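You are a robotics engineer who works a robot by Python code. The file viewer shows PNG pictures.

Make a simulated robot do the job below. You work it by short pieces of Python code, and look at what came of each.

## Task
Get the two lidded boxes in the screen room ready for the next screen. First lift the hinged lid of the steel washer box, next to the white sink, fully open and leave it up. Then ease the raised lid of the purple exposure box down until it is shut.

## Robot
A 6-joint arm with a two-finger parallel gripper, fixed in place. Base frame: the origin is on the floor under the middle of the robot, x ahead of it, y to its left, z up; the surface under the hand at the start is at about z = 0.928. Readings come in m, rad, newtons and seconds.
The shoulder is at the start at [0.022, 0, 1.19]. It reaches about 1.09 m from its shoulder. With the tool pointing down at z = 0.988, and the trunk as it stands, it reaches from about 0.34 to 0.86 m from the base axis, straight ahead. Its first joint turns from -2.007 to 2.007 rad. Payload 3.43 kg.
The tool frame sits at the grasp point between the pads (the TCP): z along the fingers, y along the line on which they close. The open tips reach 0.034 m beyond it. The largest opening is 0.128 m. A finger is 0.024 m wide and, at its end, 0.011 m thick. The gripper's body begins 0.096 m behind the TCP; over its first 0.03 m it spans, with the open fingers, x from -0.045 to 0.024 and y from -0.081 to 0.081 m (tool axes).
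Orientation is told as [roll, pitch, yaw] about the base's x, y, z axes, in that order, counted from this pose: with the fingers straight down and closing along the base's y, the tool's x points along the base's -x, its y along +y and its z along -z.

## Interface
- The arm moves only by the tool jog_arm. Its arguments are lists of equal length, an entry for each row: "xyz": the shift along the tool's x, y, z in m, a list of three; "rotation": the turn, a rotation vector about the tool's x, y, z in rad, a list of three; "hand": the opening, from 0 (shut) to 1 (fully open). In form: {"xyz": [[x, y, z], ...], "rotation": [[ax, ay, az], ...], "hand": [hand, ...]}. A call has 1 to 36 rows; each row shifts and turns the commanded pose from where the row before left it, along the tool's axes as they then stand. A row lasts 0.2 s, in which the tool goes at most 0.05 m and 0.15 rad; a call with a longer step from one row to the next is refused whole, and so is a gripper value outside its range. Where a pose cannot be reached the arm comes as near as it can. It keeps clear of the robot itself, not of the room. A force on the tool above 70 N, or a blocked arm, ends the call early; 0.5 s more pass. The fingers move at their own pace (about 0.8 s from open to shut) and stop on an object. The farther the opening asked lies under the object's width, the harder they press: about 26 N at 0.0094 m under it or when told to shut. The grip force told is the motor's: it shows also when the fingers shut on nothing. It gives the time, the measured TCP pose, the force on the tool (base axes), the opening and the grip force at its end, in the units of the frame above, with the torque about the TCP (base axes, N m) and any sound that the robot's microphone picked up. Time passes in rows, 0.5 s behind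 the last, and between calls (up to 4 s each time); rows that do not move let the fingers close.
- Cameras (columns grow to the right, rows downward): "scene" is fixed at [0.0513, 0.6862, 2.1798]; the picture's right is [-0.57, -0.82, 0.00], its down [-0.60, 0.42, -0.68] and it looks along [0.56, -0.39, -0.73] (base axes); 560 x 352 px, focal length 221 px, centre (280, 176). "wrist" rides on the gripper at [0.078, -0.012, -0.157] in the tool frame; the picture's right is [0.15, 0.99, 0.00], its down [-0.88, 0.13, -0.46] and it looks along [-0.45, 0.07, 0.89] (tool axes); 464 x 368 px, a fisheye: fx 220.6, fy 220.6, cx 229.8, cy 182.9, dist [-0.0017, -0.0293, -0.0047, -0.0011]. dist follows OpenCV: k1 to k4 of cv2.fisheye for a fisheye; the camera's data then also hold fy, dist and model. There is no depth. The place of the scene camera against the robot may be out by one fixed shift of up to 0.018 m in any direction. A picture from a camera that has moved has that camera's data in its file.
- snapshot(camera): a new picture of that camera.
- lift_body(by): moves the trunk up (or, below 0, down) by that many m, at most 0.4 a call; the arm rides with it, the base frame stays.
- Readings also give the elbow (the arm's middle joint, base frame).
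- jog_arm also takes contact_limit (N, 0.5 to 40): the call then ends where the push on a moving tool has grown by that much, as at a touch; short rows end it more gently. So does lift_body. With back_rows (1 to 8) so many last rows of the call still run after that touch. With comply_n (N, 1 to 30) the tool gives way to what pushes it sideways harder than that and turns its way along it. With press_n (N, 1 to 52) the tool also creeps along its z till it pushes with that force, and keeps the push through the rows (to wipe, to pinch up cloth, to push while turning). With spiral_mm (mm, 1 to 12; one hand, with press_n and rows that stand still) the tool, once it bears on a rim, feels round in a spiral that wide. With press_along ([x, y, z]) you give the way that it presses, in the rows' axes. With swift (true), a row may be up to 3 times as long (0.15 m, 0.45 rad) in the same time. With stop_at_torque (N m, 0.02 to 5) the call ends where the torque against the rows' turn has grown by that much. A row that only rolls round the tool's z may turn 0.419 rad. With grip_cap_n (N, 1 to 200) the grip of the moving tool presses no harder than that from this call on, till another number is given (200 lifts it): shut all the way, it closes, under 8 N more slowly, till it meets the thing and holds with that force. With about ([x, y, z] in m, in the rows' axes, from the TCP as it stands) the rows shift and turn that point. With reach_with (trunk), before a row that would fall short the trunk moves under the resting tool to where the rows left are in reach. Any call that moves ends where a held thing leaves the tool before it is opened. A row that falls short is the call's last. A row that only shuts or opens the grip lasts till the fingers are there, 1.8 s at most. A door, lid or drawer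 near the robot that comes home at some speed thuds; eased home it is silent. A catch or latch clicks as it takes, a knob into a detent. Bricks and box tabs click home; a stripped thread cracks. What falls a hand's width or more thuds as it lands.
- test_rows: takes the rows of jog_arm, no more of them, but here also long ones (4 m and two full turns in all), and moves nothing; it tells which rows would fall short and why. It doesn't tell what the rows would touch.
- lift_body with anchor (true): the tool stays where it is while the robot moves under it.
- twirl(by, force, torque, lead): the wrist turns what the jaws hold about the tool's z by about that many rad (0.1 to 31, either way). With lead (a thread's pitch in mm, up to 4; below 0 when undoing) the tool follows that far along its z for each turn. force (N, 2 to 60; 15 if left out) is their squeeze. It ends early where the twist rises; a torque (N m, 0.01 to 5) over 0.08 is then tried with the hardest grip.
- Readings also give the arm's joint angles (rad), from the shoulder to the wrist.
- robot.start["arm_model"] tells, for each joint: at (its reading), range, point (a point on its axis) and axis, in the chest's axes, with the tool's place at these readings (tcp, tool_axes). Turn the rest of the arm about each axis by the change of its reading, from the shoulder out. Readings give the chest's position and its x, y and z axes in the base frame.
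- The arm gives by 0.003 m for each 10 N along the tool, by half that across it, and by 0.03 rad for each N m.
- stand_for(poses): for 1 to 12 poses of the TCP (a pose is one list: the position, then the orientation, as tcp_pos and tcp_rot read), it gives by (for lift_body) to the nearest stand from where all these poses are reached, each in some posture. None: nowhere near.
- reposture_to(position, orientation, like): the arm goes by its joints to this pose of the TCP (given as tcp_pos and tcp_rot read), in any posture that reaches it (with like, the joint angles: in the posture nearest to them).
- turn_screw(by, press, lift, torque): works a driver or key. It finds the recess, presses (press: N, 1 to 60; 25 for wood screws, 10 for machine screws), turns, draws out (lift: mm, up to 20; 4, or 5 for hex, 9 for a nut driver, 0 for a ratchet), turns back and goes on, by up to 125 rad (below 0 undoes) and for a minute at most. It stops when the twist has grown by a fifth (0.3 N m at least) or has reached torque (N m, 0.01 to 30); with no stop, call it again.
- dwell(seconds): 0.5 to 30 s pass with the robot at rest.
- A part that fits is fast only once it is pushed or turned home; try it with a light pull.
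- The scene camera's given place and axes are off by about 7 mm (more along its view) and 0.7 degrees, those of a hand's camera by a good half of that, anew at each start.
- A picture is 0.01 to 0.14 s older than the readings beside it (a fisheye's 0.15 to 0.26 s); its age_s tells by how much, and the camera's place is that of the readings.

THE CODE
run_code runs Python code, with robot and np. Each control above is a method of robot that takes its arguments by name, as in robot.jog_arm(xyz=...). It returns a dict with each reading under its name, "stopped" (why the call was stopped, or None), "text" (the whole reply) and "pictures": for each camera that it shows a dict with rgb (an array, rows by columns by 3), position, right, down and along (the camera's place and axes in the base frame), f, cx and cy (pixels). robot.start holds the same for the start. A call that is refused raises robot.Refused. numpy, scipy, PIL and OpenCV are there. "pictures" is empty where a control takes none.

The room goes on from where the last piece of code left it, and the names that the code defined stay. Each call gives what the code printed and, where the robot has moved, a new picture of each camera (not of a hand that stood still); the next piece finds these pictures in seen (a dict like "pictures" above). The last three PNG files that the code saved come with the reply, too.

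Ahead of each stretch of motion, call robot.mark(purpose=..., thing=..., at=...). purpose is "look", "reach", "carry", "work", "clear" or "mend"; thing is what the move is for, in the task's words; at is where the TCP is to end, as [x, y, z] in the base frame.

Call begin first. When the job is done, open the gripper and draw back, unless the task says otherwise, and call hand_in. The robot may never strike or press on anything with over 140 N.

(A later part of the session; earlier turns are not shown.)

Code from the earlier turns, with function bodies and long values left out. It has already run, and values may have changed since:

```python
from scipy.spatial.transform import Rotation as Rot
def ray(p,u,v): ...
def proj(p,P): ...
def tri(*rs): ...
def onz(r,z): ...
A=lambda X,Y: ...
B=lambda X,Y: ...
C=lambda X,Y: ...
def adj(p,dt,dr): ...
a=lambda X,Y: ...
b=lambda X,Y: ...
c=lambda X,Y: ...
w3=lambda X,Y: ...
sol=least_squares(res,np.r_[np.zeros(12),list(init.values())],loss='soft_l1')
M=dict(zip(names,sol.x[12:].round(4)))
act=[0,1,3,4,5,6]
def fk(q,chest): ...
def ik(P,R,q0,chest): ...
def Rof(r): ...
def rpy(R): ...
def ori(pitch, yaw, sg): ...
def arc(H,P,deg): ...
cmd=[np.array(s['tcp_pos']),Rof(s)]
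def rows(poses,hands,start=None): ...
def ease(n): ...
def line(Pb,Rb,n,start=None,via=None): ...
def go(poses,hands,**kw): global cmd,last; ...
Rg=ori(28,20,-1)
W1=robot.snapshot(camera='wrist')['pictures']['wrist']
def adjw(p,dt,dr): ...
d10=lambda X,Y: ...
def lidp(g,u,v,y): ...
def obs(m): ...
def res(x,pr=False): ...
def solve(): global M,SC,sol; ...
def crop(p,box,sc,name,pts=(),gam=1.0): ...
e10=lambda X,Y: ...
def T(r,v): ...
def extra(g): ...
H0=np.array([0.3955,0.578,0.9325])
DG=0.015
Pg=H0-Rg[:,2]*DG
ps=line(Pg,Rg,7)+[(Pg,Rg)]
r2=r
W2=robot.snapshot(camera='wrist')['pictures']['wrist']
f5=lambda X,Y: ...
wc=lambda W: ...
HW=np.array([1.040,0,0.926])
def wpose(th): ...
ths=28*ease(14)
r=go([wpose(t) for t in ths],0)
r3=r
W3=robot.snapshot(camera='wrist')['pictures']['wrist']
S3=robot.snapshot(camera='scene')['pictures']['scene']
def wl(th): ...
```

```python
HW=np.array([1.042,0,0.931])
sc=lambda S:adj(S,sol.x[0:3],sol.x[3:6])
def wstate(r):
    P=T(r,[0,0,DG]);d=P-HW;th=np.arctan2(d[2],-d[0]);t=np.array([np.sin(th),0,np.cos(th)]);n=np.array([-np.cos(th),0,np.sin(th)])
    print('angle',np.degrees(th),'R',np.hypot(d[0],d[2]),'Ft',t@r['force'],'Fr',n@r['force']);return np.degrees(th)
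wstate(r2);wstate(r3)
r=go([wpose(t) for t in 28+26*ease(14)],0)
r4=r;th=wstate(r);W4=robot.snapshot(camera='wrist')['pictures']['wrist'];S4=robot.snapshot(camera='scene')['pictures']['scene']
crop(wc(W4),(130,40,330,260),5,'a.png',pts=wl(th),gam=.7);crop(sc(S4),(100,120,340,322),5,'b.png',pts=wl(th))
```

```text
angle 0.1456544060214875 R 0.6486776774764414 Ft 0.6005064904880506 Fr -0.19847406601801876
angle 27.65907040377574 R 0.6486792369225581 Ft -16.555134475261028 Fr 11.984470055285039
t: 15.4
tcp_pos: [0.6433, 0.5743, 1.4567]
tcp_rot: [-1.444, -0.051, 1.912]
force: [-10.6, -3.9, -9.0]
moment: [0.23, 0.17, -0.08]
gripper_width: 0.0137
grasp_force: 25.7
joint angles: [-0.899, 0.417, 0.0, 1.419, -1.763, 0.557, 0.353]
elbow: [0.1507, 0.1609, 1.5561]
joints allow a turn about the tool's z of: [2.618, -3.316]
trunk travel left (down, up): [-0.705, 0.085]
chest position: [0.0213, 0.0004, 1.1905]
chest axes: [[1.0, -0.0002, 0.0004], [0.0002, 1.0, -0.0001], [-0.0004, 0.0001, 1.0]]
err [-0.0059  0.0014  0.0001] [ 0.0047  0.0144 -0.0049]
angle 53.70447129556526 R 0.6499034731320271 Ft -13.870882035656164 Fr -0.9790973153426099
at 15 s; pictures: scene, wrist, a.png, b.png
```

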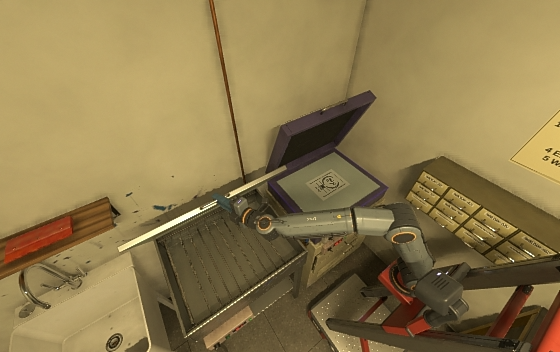

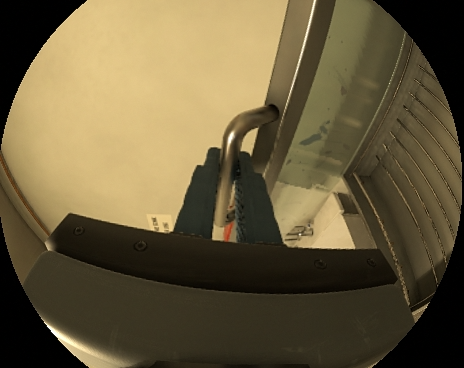

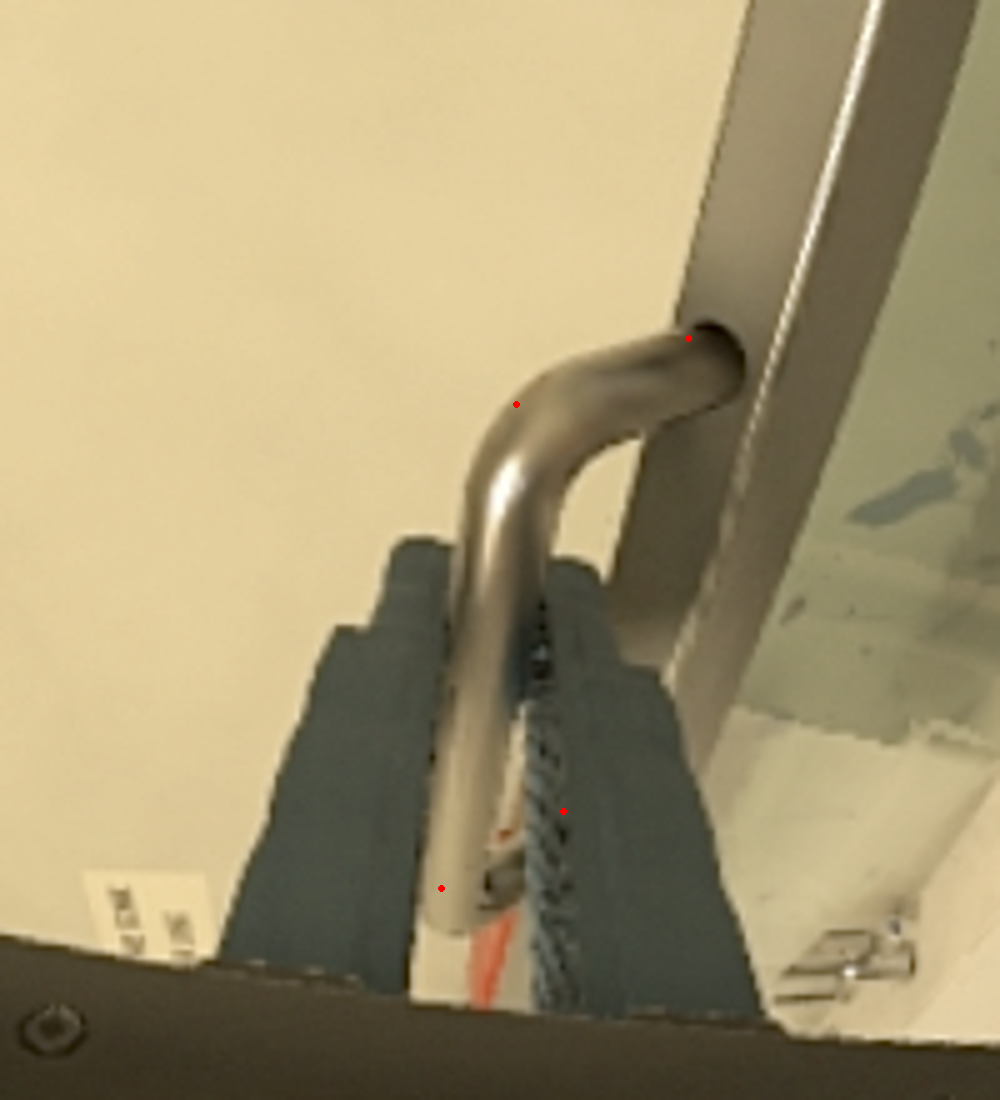

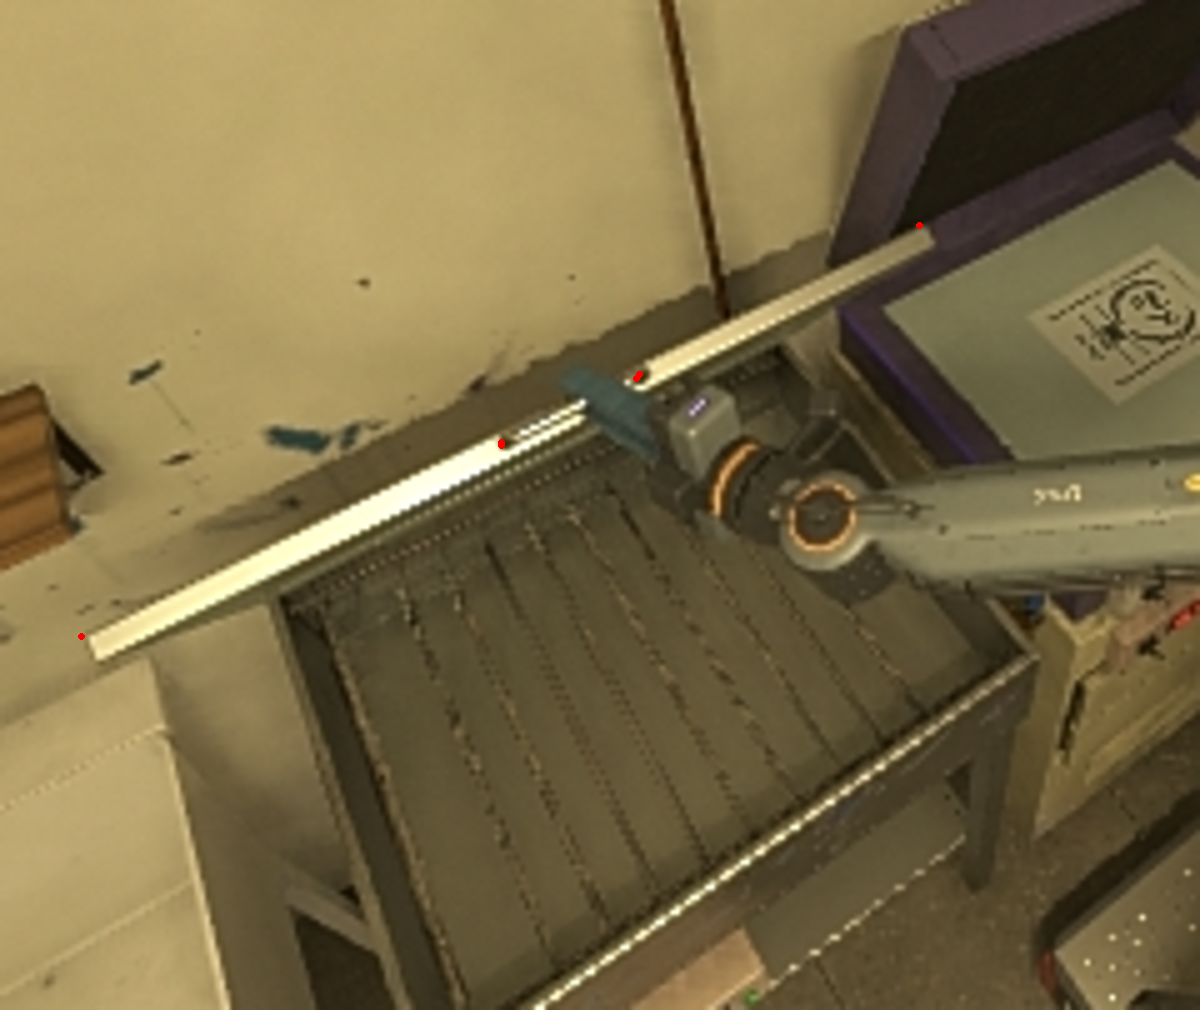

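```python
robot.mark(purpose='work',thing='hinged lid of the steel washer box',at=wpose(72)[0].tolist())
r=go([wpose(t) for t in np.linspace(55,72,18)],0,contact_limit=10)
r5=r;th=wstate(r);W5=robot.snapshot(camera='wrist')['pictures']['wrist'];S5=robot.snapshot(camera='scene')['pictures']['scene']
crop(wc(W5),(130,40,330,260),5,'a.png',pts=wl(th),gam=.7);crop(sc(S5),(100,100,340,302),5,'b.png',pts=wl(th))
```

```text
t: 23.9
tcp_pos: [0.8278, 0.5732, 1.5482]
tcp_rot: [-1.562, -0.011, 1.917]
force: [-9.9, -3.1, -5.6]
moment: [0.27, 0.15, -0.06]
gripper_width: 0.0137
grasp_force: 26.2
joint angles: [-0.709, 0.859, 0.0, 0.525, -1.096, 0.41, -0.496]
elbow: [0.2838, 0.2246, 1.4308]
joints allow a turn about the tool's z of: [3.491, -2.443]
trunk travel left (down, up): [-0.705, 0.085]
chest position: [0.0206, -0.0003, 1.1905]
chest axes: [[1.0, -0.0002, 0.0004], [0.0002, 1.0, 0.0], [-0.0004, 0.0, 1.0]]
err [-0.0018  0.0003  0.0019] [ 0.0073  0.012  -0.0028]
angle 72.0341503443748 R 0.6486982457573344 Ft -11.144601696210986 Fr -2.2732912336106885
at 24 s; pictures: scene, wrist, a.png, b.png
```

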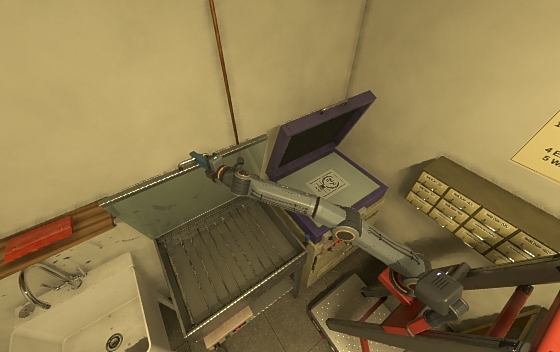

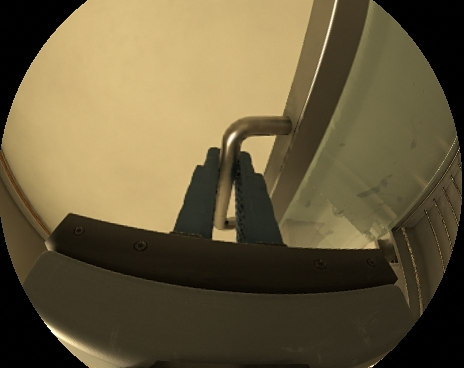

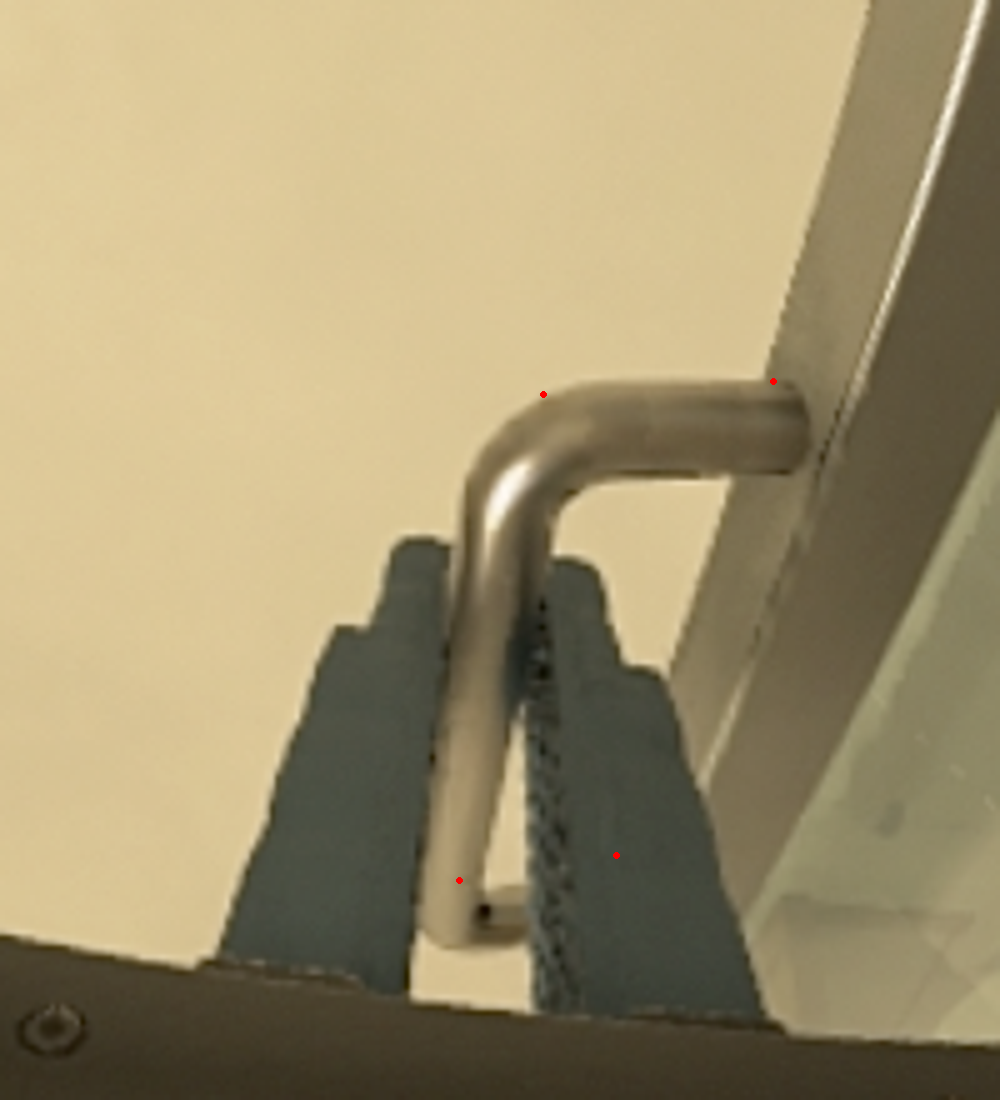

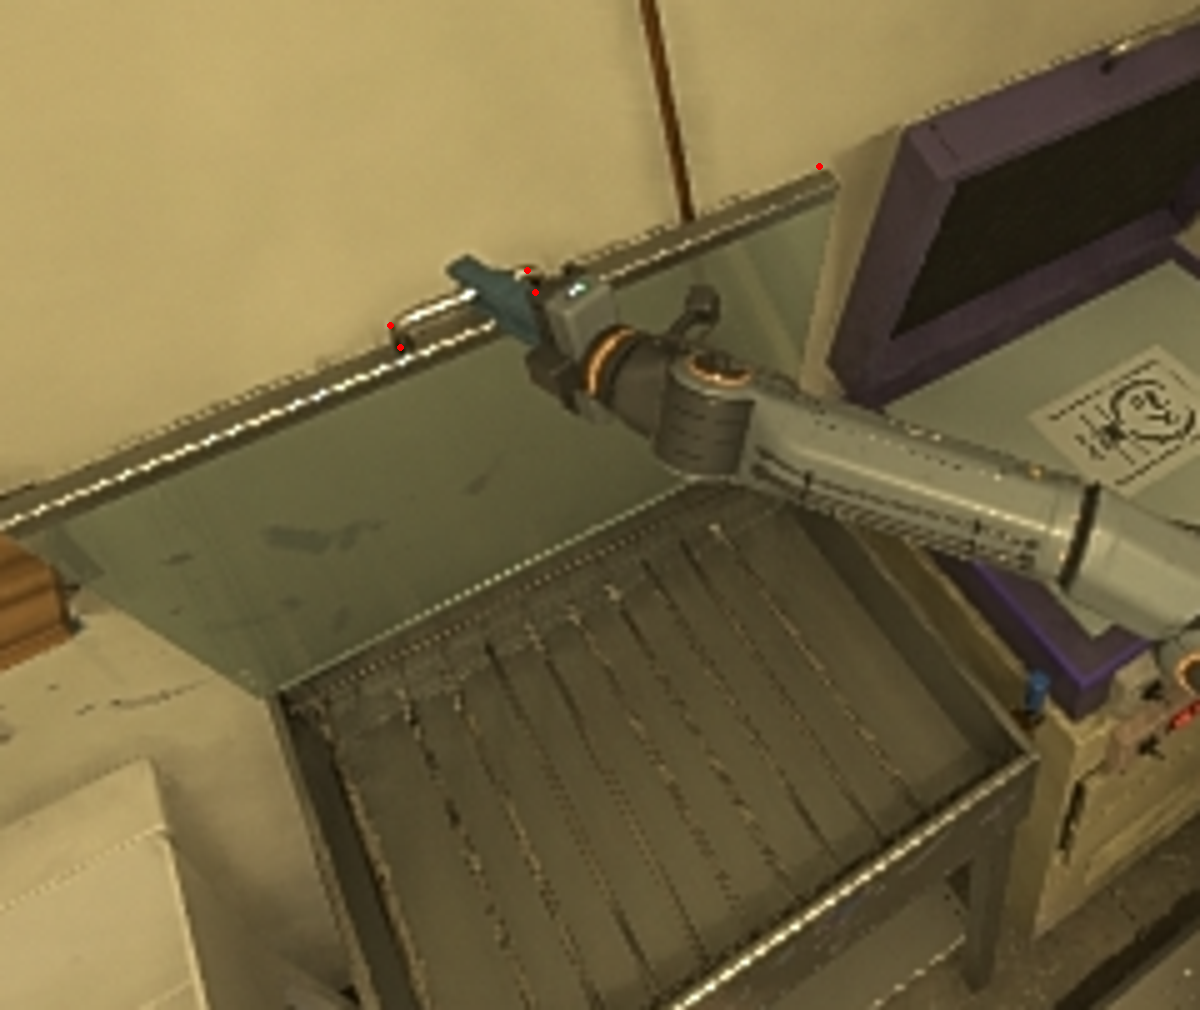

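```python
robot.mark(purpose='work',thing='hinged lid of the steel washer box',at=r5['tcp_pos'])
r=robot.lift_body(by=0.084,anchor=True);print(r['text']);wstate(r);r6=r
print(np.array(r['tcp_pos'])-cmd[0])
def wpose2(th):
    u=(th-72)/5;R=ori(-7*u,20+5*u,-1);return arc(HW,H0,th)-R[:,2]*DG,R
q=np.array(r['joint angles']);chest=np.array(r['chest position'])
for t in np.arange(72,80):
    q,e=ik(*wpose2(t),q,chest);print(t,q[act],round(e,4))
print(robot.test_rows(**rows([wpose2(t) for t in np.arange(72.5,80,.5)],0))['text'])
```

```text
t: 25.7
tcp_pos: [0.8288, 0.5741, 1.5494]
tcp_rot: [-1.574, -0.009, 1.916]
force: [-4.1, -0.5, -1.6]
moment: [0.17, 0.0, -0.1]
gripper_width: 0.0137
grasp_force: 26.5
joint angles: [-0.688, 0.878, 0.0, 0.7, -1.599, 0.342, 0.037]
elbow: [0.2665, 0.2208, 1.5111]
trunk travel left (down, up): [-0.789, 0.001]
chest position: [-0.0017, -0.0001, 1.2737]
chest axes: [[1.0, 0.0001, 0.0002], [-0.0001, 1.0, -0.0001], [-0.0002, 0.0001, 1.0]]
angle 72.15609570933398 R 0.6497020571086624 Ft -4.393048645696411 Fr -0.266690075827584
[-0.0008  0.0012  0.0031]
72 [-0.6857  0.8752  0.7104 -1.6135  0.3371  0.0454] 0.0
73 [-0.6712  0.9091  0.6546 -1.6243  0.3051  0.0404] 0.0
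74 [-0.6567  0.9493  0.5865 -1.614   0.2725  0.014 ] 0.0
75 [-0.6424  0.9997  0.4981 -1.5567  0.2396 -0.0595] 0.0
76 [-0.6282  1.0755  0.3594 -1.3614  0.2116 -0.2724] 0.0
77 [-0.6135  1.1648  0.195  -1.0643  0.1964 -0.5863] 0.0043
78 [-0.5989  1.1723  0.1951 -1.1259  0.1502 -0.5331] 0.0117
79 [-0.5848  1.1796  0.1952 -1.2339  0.1072 -0.4339] 0.0197
would fall short: row 10, 11, 12, 13, 14, 15 (row 10: the arm is stretched; short by 0.007 m and 0.017 rad; no clear posture reaches the last pose from here; with reach_with the robot looks for a place from which the rows are in reach)
at 26 s; pictures: scene, wrist
```

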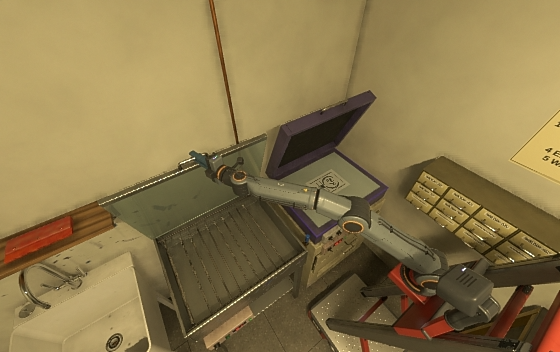

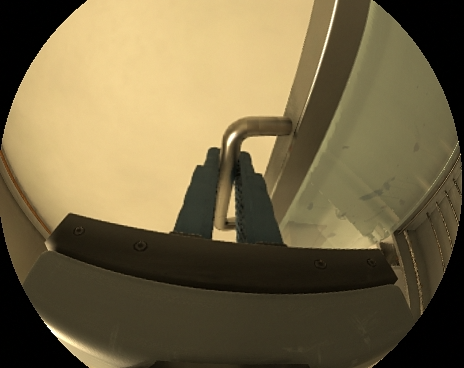

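```python
robot.mark(purpose='work',thing='hinged lid of the steel washer box',at=wpose2(76.2)[0].tolist())
r=go([wpose2(t) for t in np.linspace(72.6,76.2,7)],0,contact_limit=16)
r7=r;th=wstate(r);W7=robot.snapshot(camera='wrist')['pictures']['wrist'];S7=robot.snapshot(camera='scene')['pictures']['scene']
crop(wc(W7),(130,40,330,260),5,'a.png',pts=wl(th),gam=.7);crop(sc(S7),(80,100,320,302),5,'b.png',pts=wl(th))
```

```text
t: 26.9
tcp_pos: [0.8361, 0.5732, 1.552]
tcp_rot: [-1.588, -0.003, 1.94]
force: [-2.0, 1.0, -2.8]
moment: [0.03, 0.06, 0.15]
gripper_width: 0.0137
grasp_force: 26.4
joint angles: [-0.675, 0.894, 0.0, 0.675, -1.625, 0.307, 0.056]
elbow: [0.2712, 0.2207, 1.5061]
joints allow a turn about the tool's z of: [2.793, -3.142]
trunk travel left (down, up): [-0.789, 0.001]
chest position: [-0.0012, -0.0, 1.2734]
chest axes: [[1.0, -0.0003, 0.0], [0.0003, 1.0, -0.0003], [0.0, 0.0003, 1.0]]
stopped in row 3: the force on the tool changed by as much as was asked; the commanded pose now lies on the row's line, as far along as the tool got
STOPPED stopped in row 3: the force on the tool changed by as much as was asked; the commanded pose now lies on the row's line, as far along as the tool got
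err [-0.0395  0.0013 -0.0058] [ 0.0121  0.0879 -0.0527]
angle 72.83357982768803 R 0.6502245662695644 Ft -2.73731777954877 Fr -2.0849679550933606
at 27 s; pictures: scene, wrist, a.png, b.png
```

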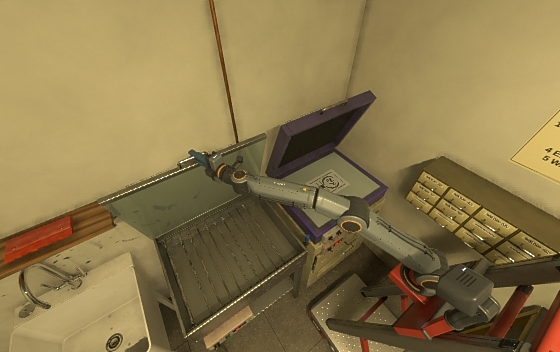

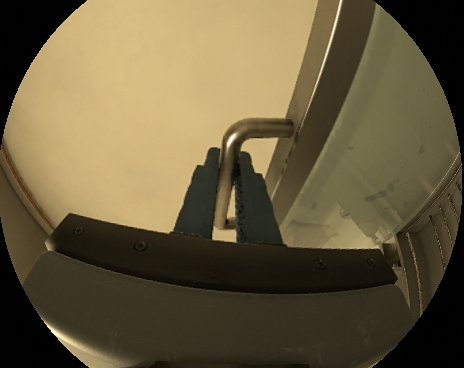

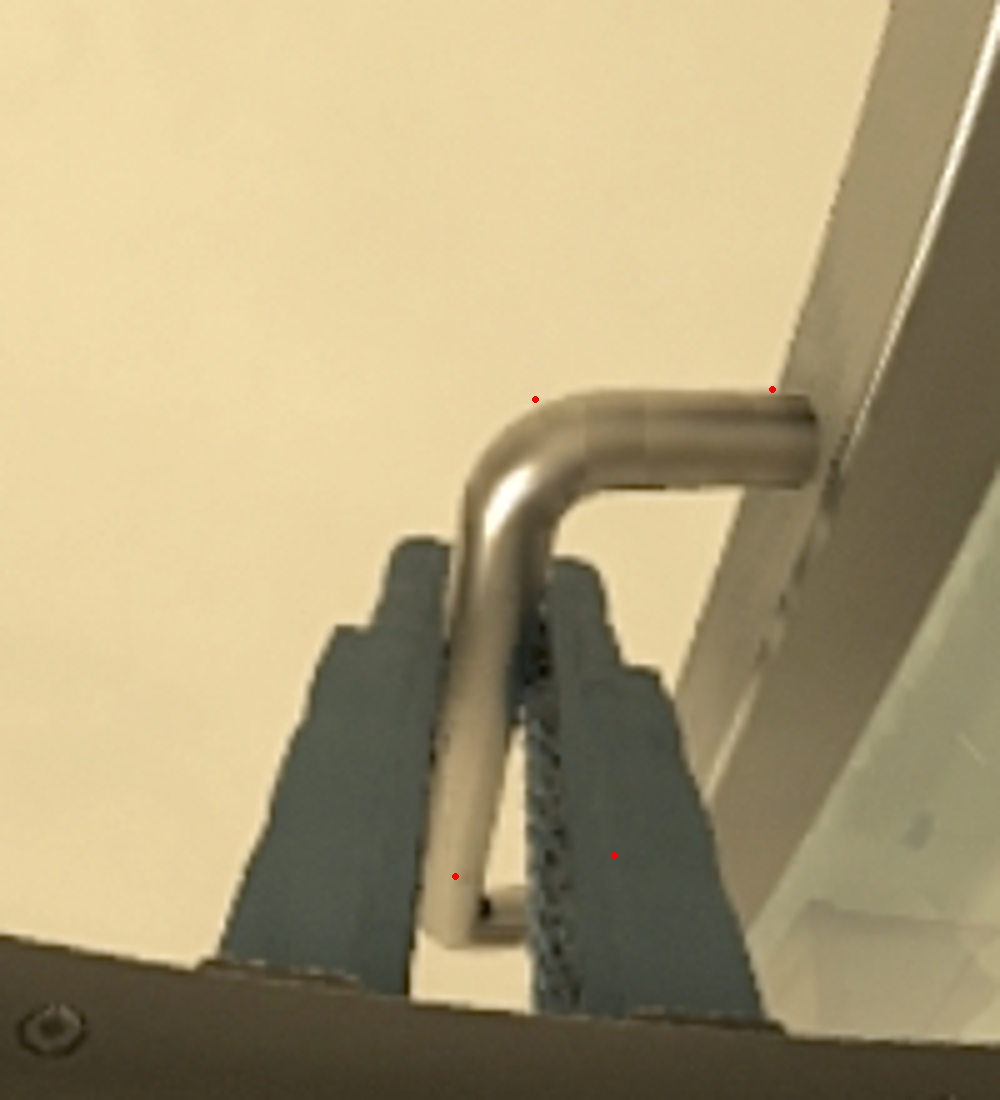

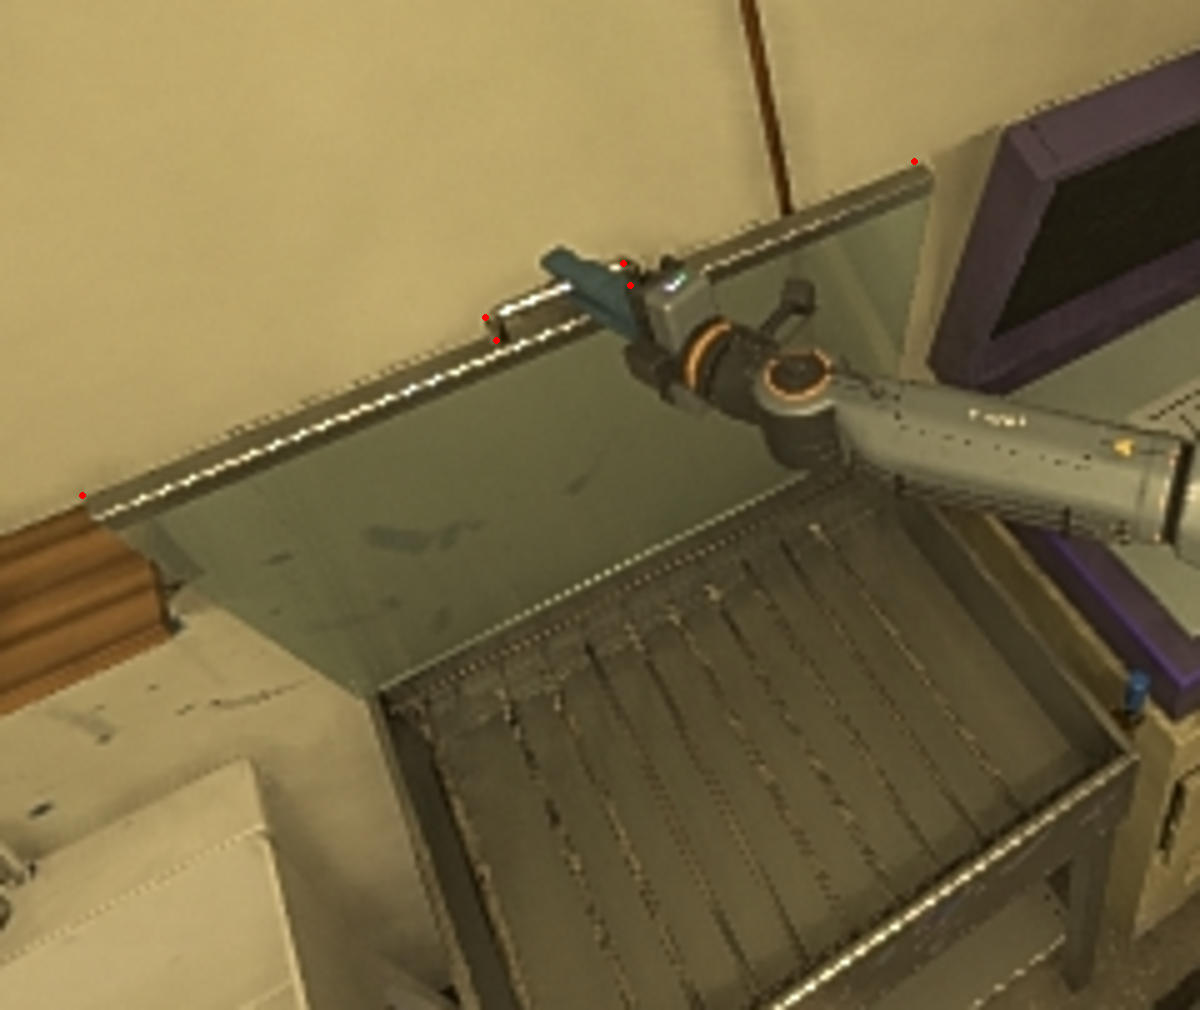

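```python
t_=np.array([np.sin(np.radians(73)),0,np.cos(np.radians(73))]);P7,R7=cmd
robot.mark(purpose='work',thing='hinged lid of the steel washer box',at=(P7+t_*.007).tolist())
r=go([(P7+t_*d,R7) for d in(.0025,.005,.007,.007,.007)],0)
r8=r;th=wstate(r);W8=robot.snapshot(camera='wrist')['pictures']['wrist'];S8=robot.snapshot(camera='scene')['pictures']['scene']
crop(wc(W8),(130,40,330,260),5,'a.png',pts=wl(th),gam=.7);crop(sc(S8),(80,100,320,302),5,'b.png',pts=wl(th))
```

```text
t: 28.1
tcp_pos: [0.8396, 0.5754, 1.5516]
tcp_rot: [-1.599, 0.0, 1.942]
force: [-18.9, -5.5, -10.0]
mean force: [-19.03, -5.96, -10.32]
moment: [0.36, 0.02, -0.05]
gripper_width: 0.0142
grasp_force: 25.7
joint angles: [-0.672, 0.911, 0.0, 0.649, -1.627, 0.3, 0.049]
elbow: [0.2791, 0.2204, 1.4967]
joints allow a turn about the tool's z of: [2.967, -2.967]
trunk travel left (down, up): [-0.789, 0.001]
chest position: [-0.0023, 0.0001, 1.2727]
chest axes: [[1.0, 0.0005, 0.0008], [-0.0005, 1.0, 0.0], [-0.0008, 0.0, 1.0]]
err [-0.0032  0.0022 -0.0024] [ 0.0012 -0.0113  0.002 ]
angle 73.12145833689412 R 0.6489794838992333 Ft -20.989271464467876 Fr -4.081725540855782
at 28 s; pictures: scene, wrist, a.png, b.png
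```

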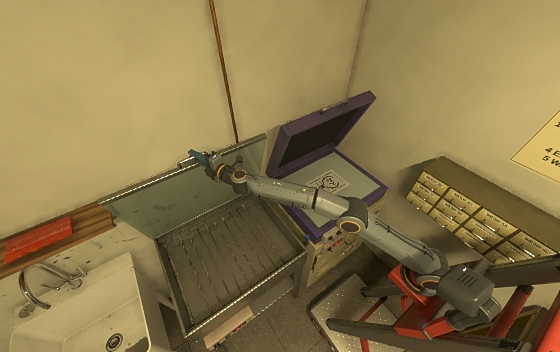

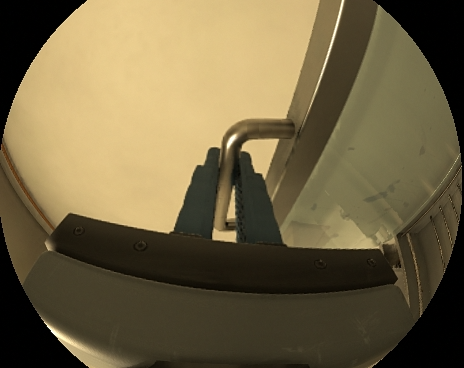

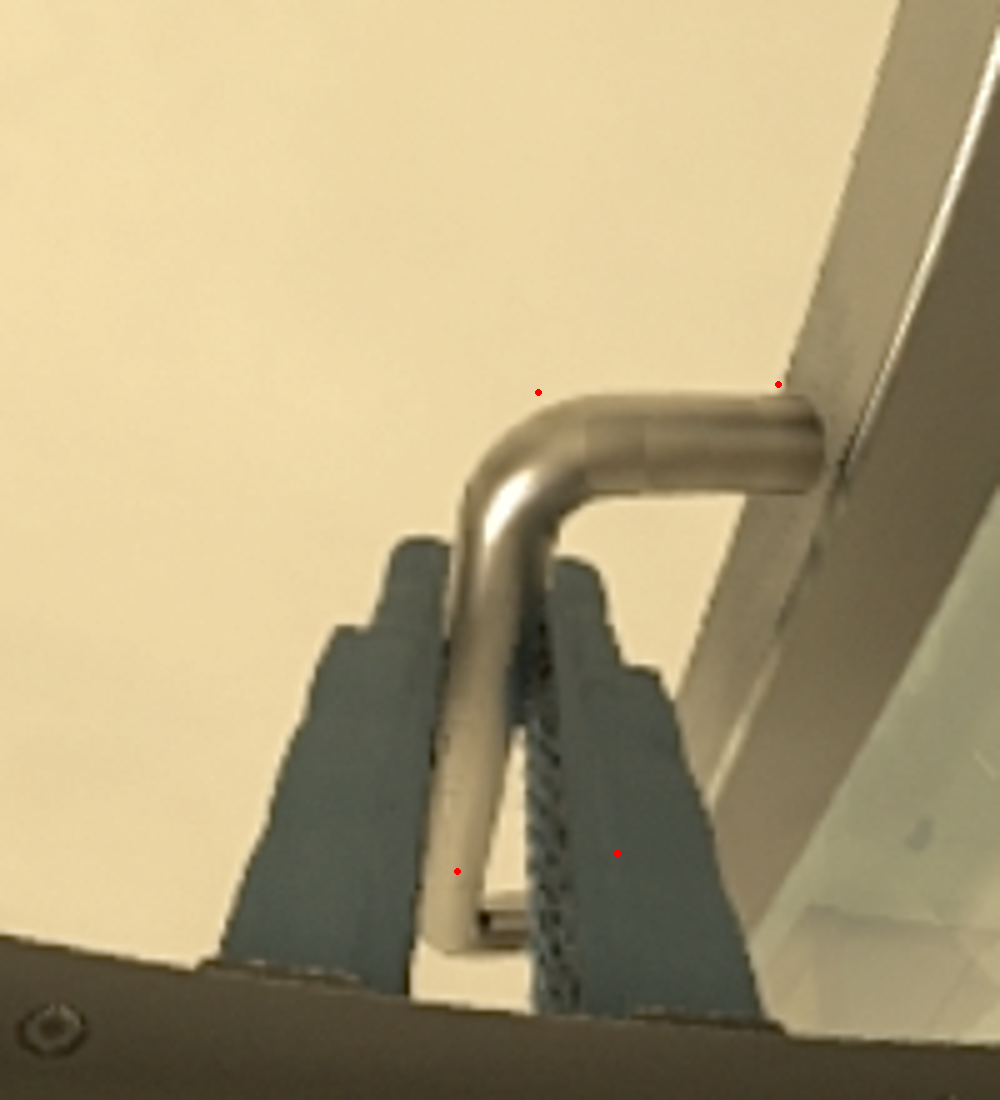

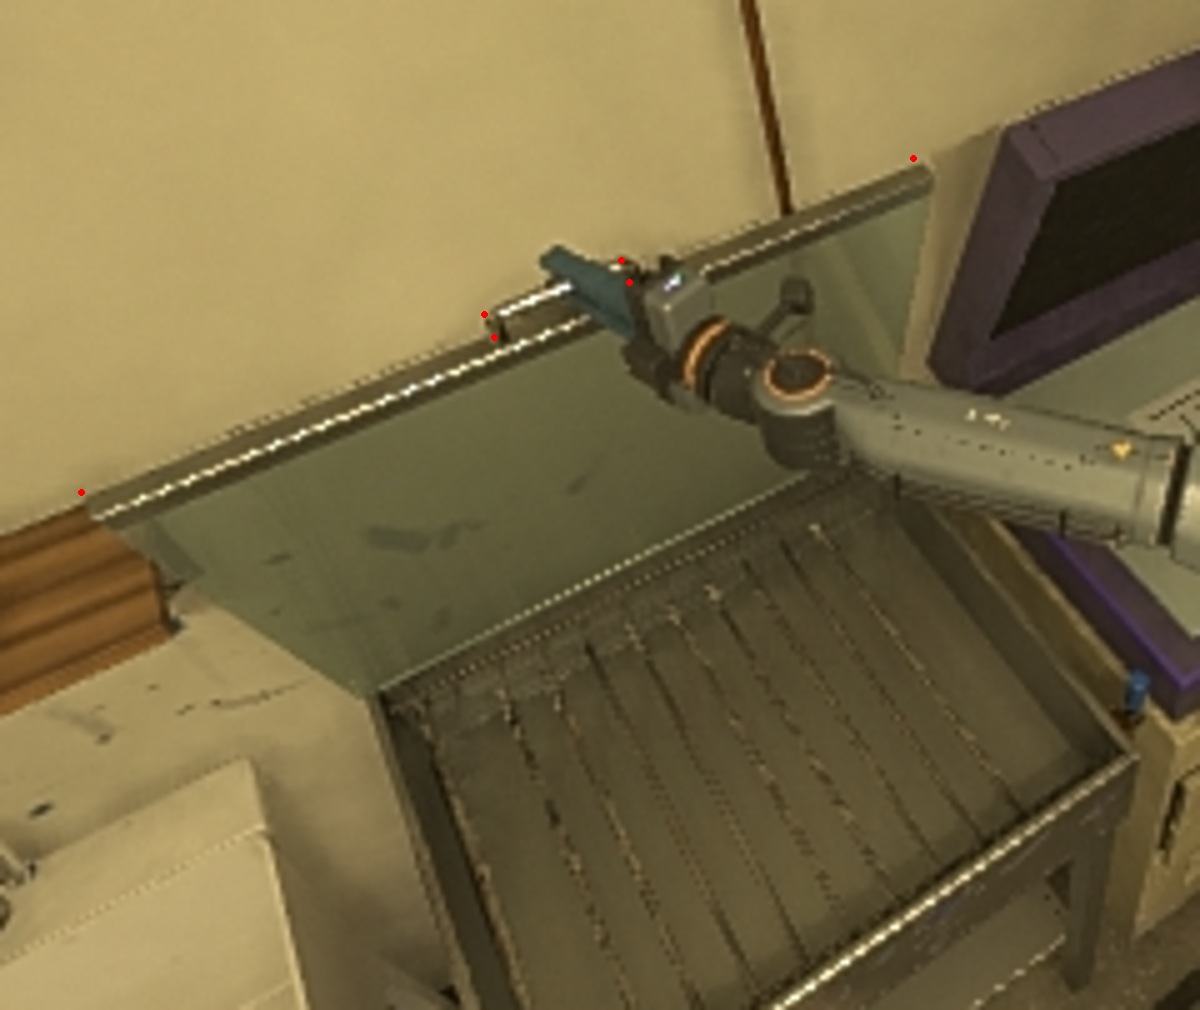

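```python
Pa=P7+t_*.002;Pb=Pa-R7[:,2]*0.07
robot.mark(purpose='clear',thing='hinged lid of the steel washer box',at=Pb.tolist())
ps=[(P7+t_*.004,R7),(Pa,R7),(Pa,R7),(Pa,R7)]+line(Pb,R7,6,start=(Pa,R7))
r=go(ps,[0,0]+[.2]*8)
r9=r;W9=robot.snapshot(camera='wrist')['pictures']['wrist'];S9=robot.snapshot(camera='scene')['pictures']['scene']
crop(wc(W9),(130,40,330,260),5,'a.png',pts=wl(72),gam=.7);crop(sc(S9),(80,100,320,302),5,'b.png',pts=wl(72))
g=type('g',(),M);Lp=g.pxb-g.pxf;py=(g.pyl+g.pyr)/2
PH=np.array(lidp(g,Lp+g.ph,g.phz,py));print(PH,np.degrees(g.th),Lp)
```

```text
t: 31.0
tcp_pos: [0.7742, 0.5489, 1.5482]
tcp_rot: [-1.602, 0.009, 1.943]
force: [-0.6, -1.2, 0.4]
moment: [-0.01, 0.02, -0.04]
gripper_width: 0.0259
grasp_force: 0.1
joint angles: [-0.7, 0.654, 0.0, 1.112, -2.155, 0.396, 0.604]
elbow: [0.2177, 0.185, 1.5824]
joints allow a turn about the tool's z of: [2.443, -3.491]
trunk travel left (down, up): [-0.789, 0.001]
chest position: [-0.0018, 0.0006, 1.2743]
chest axes: [[1.0, 0.0, 0.0], [0.0, 1.0, -0.0001], [0.0, 0.0001, 1.0]]
err [ 0.0015  0.001  -0.0032] [-0.0061 -0.0174  0.003 ]
[ 0.8292 -0.2269  1.5418] 67.7866367419277 0.5711999999999999
at 31 s; pictures: scene, wrist, a.png, b.png
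```

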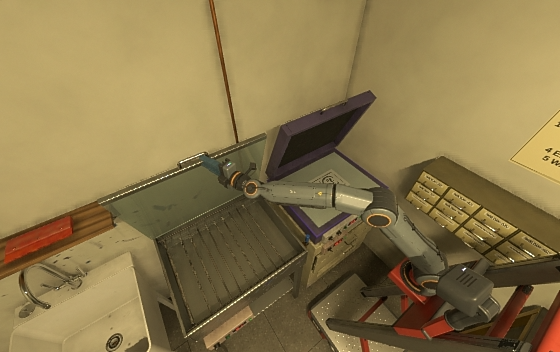

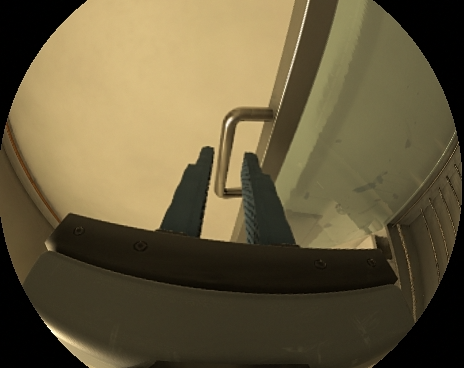

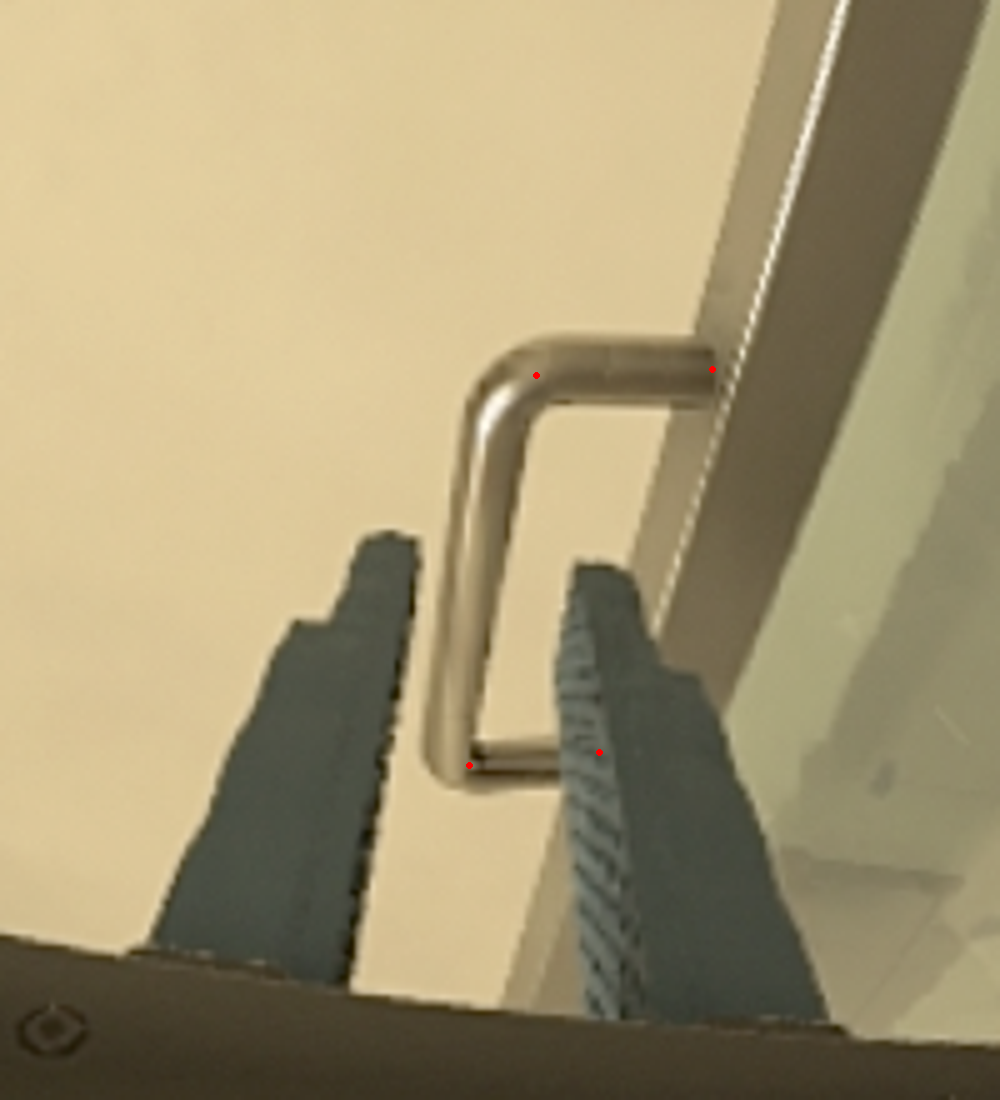

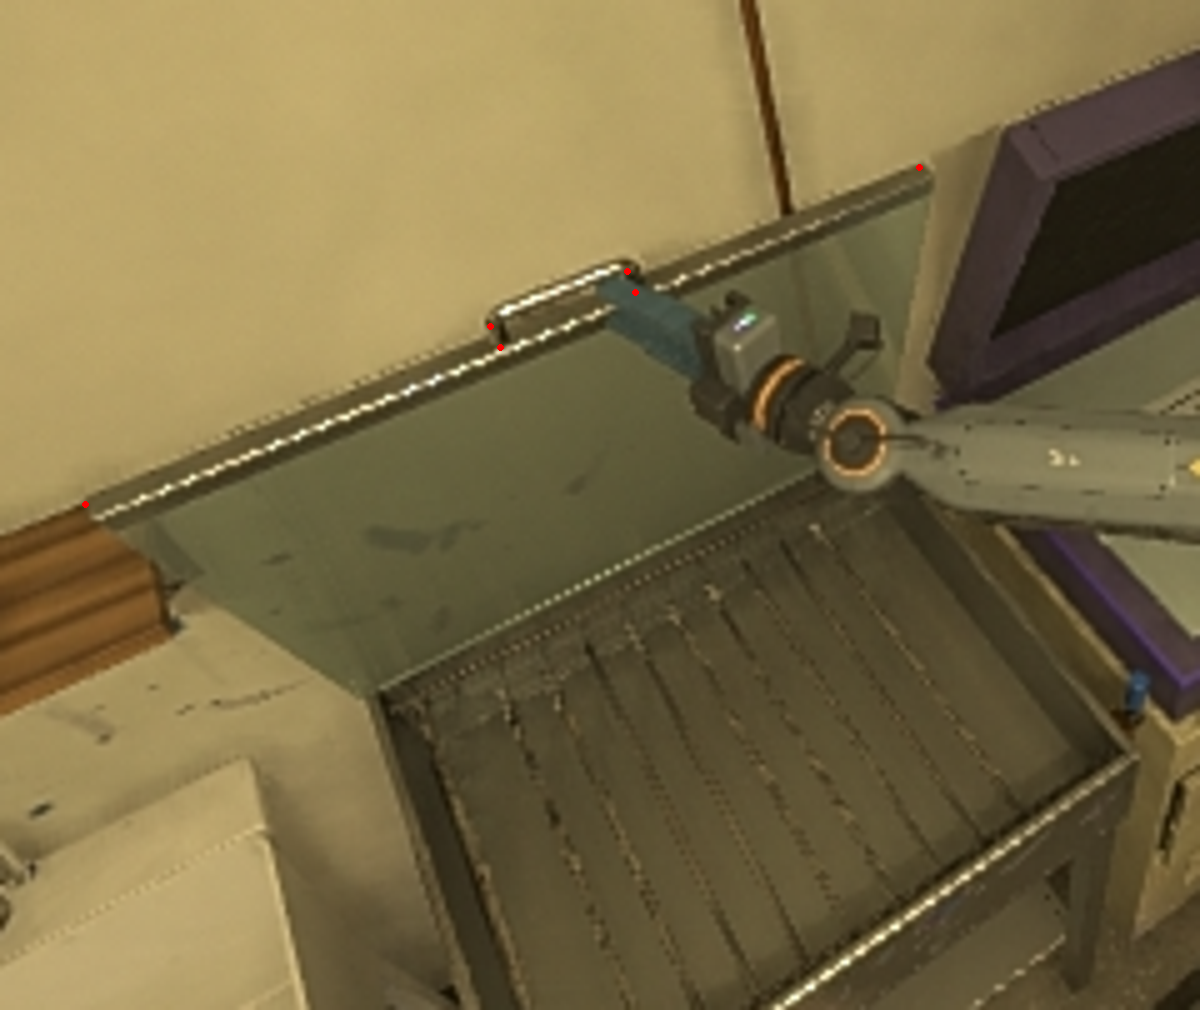

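```python
cmd=[np.array(r9['tcp_pos']),Rof(r9)]
Ry=Rot.from_euler('y',g.th).as_matrix()[np.ix_([0,2],[0,2])]
h=np.linalg.solve(np.eye(2)-Ry,np.array([g.lx,g.lz])-Ry@[g.pxb,g.pz]);print(h)
HP=np.array([h[0],0,h[1]]);TH=np.degrees(g.th)
chest=np.array(r9['chest position'])
for p0,p1,yw,yy in[(35,80,-8,-.21),(35,72,-8,-.21),(35,65,0,-.21),(35,60,-20,-.2),(35,45,-28,-.19)]:
    print(p0,p1,yw,yy)
    Ph=PH.copy();Ph[1]=yy
    q=np.array(r9['joint angles']);Rb=ori(p0,yw,-1)
    for i,(p,R) in enumerate(line(Ph-Rb[:,2]*.1,Rb,28,via=[.66,.2,1.6])):
        q,e=ik(p,R,q,chest)
        if i%6==3 and p1==80:print('  t',p,q[act],round(e,4))
    for i,u in enumerate(np.linspace(0,1,25)):
        R=ori(p0+(p1-p0)*u,yw,-1);P=arc(HP,Ph,-TH*u)-R[:,2]*DG
        q,e=ik(P,R,q,chest)
        if i%4==0:print('  ',P,q[act],round(e,4))
```

```text
[1.0604 0.9722]
35 80 -8 -0.21
  t [0.7622 0.5101 1.5538] [-0.6775  0.5626  1.2316 -2.1316  0.3961  0.5948] 0.0
  t [0.7248 0.3414 1.5739] [-0.531   0.2523  1.5535 -1.7951  0.3077  0.2872] 0.0
  t [0.7101 0.1084 1.5915] [-0.1913  0.0562  1.6395 -0.4667  0.2649 -1.089 ] 0.0
  t [ 0.7301 -0.1032  1.5982] [ 0.1605  0.1505  1.4176  0.1123  0.5392 -1.7656] 0.0
  t [ 0.7481 -0.1961  1.5986] [ 0.2879  0.277   1.2149  0.1522  0.6919 -1.8525] 0.0
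   [ 0.8171 -0.2079  1.5503] [ 0.275   0.4552  1.072   0.142   0.6552 -1.8404] 0.0
   [ 0.7112 -0.2079  1.4955] [ 0.3167  0.2298  1.4635  0.1641  0.6209 -1.9174] 0.0
   [ 0.6186 -0.2079  1.4206] [ 0.3604  0.0875  1.767   0.1702  0.5893 -1.9873] 0.0
   [ 0.5429 -0.2079  1.3286] [ 0.3995  0.0303  2.0133  0.1573  0.5258 -2.0422] 0.0
   [ 0.4871 -0.2079  1.2231] [ 0.4247  0.0817  2.1954  0.1139  0.4123 -2.058 ] 0.0
   [ 0.4534 -0.2079  1.1081] [ 0.428   0.2617  2.2833 -0.0121  0.2617 -1.9658] 0.0
   [ 0.4431 -0.2079  0.9881] [ 0.4078  0.5451  2.2406 -0.403   0.1528 -1.5737] 0.0
35 72 -8 -0.21
   [ 0.8171 -0.2079  1.5503] [ 0.275   0.4552  1.072   0.142   0.6552 -1.8404] 0.0
   [ 0.7109 -0.2079  1.4952] [ 0.319   0.2205  1.4865  0.1846  0.5861 -1.9339] 0.0
   [ 0.6181 -0.2079  1.4202] [ 0.3671  0.0713  1.8057  0.2224  0.5268 -2.0324] 0.0
   [ 0.5421 -0.2079  1.328 ] [ 0.4131  0.0084  2.0647  0.259   0.4393 -2.1366] 0.0
   [ 0.4859 -0.2079  1.2224] [ 0.447   0.0573  2.2581  0.3106  0.3008 -2.252 ] 0.0
   [ 0.4518 -0.2079  1.1075] [ 0.4584  0.241   2.3572  0.4855  0.117  -2.4694] 0.0
   [ 0.4411 -0.2079  0.9876] [ 0.4427  0.5314  2.3264 -0.0878 -0.0593 -1.9025] 0.0
35 65 0 -0.21
   [ 0.817  -0.21    1.5504] [ 0.3309  0.4839  1.024   0.4047  0.7419 -2.071 ] 0.0
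   [ 0.7106 -0.21    1.4951] [ 0.3848  0.2396  1.467   0.4886  0.6591 -2.223 ] 0.0
   [ 0.6175 -0.21    1.4198] [ 0.4449  0.0876  1.8     0.5715  0.5973 -2.3844] 0.0
   [ 0.5412 -0.21    1.3276] [ 0.5043  0.0245  2.0672  0.6795  0.5168 -2.5828] 0.0
   [ 0.4848 -0.21    1.2219] [ 0.5513  0.0741  2.2662  0.8798  0.4004 -2.8762] 0.0
   [ 0.4504 -0.21    1.1069] [ 0.5431  0.245   2.3295  0.9669  0.2755 -3.002 ] 0.0208
   [ 0.4394 -0.21    0.9871] [ 0.5088  0.5175  2.2573  0.9657  0.1696 -3.002 ] 0.0446
35 60 -20 -0.2
   [ 0.8177 -0.1949  1.5499] [ 0.1733  0.4417  1.111  -0.3535  0.6312 -1.3822] 0.0
   [ 0.7112 -0.1949  1.4944] [ 0.2039  0.1931  1.5591 -0.4009  0.5014 -1.3453] 0.0
   [ 0.6179 -0.1949  1.4189] [ 0.2399  0.0322  1.9049 -0.4694  0.3852 -1.2973] 0.0
   [ 0.5414 -0.1949  1.3265] [ 0.2781 -0.0378  2.1873 -0.6714  0.2514 -1.121 ] 0.0
   [ 0.4846 -0.1949  1.2206] [ 0.3117  0.0188  2.4006 -1.6237  0.1476 -0.1919] 0.0
   [ 0.45   -0.1949  1.1056] [ 0.331   0.2378  2.511  -2.6227  0.3116  0.7976] 0.0
   [ 0.4387 -0.1949  0.9857] [ 0.3279  0.5746  2.479  -2.7974  0.5367  0.985 ] 0.0
35 45 -28 -0.19
   [ 0.8184 -0.183   1.5494] [ 0.1025  0.4574  1.1079 -0.656   0.7003 -1.1024] 0.0
   [ 0.7115 -0.183   1.4934] [ 0.1221  0.1932  1.601  -0.8325  0.5394 -0.8932] 0.0
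   [ 0.6177 -0.183   1.4175] [ 0.1463  0.0258  1.9765 -1.1063  0.4188 -0.5987] 0.0
   [ 0.5407 -0.183   1.3246] [ 0.1745 -0.0407  2.282  -1.6283  0.3529 -0.0576] 0.0
   [ 0.4835 -0.183   1.2184] [ 0.2029  0.0432  2.5101 -2.2971  0.4528  0.6372] 0.0
   [ 0.4482 -0.183   1.103 ] [ 0.2148  0.3372  2.5656 -2.5888  0.6864  0.98  ] 0.018
   [ 0.4363 -0.183   0.9829] [ 0.2297  0.7268  2.5617 -2.7658  1.0322  1.2008] 0.0
at 31 s; pictures: none, as the robot has not moved
```

```python
Rp=ori(35,-7,-1);Ph=PH.copy();Ph[1]=-.215
Ppre=Ph-Rp[:,2]*.1
ps=line(Ppre,Rp,26,via=[.66,.2,1.6]);hs=np.linspace(.2,.3,26)
t=robot.test_rows(**rows(ps,hs))['text'];print(t)
if t.startswith('every'):
    robot.mark(purpose='reach',thing='handle of the purple exposure box lid',at=Ppre.tolist())
    r=go(ps,hs)
    r10=r;W10=robot.snapshot(camera='wrist')['pictures']['wrist'];S10=robot.snapshot(camera='scene')['pictures']['scene']
    pp=[lidp(g,Lp+u,v,y) for u,v,y in[(g.ph,g.phz,py+g.phw),(g.ph,g.phz,py-g.phw),(0,g.phz,py+g.phw),(0,g.phz,py-g.phw),(0,0,g.pyl),(0,g.T,g.pyl)]]
    crop(wc(W10),(130,0,350,250),5,'a.png',pts=pp,gam=.7);crop(sc(S10),(270,75,400,175),9,'b.png',pts=pp)
```

```text
every row is in reach
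t: 36.6
tcp_pos: [0.7436, -0.2051, 1.597]
tcp_rot: [-0.965, 0.073, 1.467]
force: [-0.6, 0.3, -0.6]
moment: [0.0, -0.01, 0.02]
gripper_width: 0.0378
grasp_force: 0.1
joint angles: [0.311, 0.274, 0.0, 1.218, 0.202, 0.7, -1.906]
elbow: [0.1447, -0.0469, 1.6662]
joints allow a turn about the tool's z of: [4.887, -1.047]
trunk travel left (down, up): [-0.789, 0.001]
chest position: [-0.0018, 0.0005, 1.2743]
chest axes: [[1.0, 0.0, 0.0], [0.0, 1.0, 0.0], [0.0, 0.0, 1.0]]
err [-0.0043 -0.0023 -0.0017] [-0.0032 -0.0012 -0.0034]
at 37 s; pictures: scene, wrist, a.png, b.png
```

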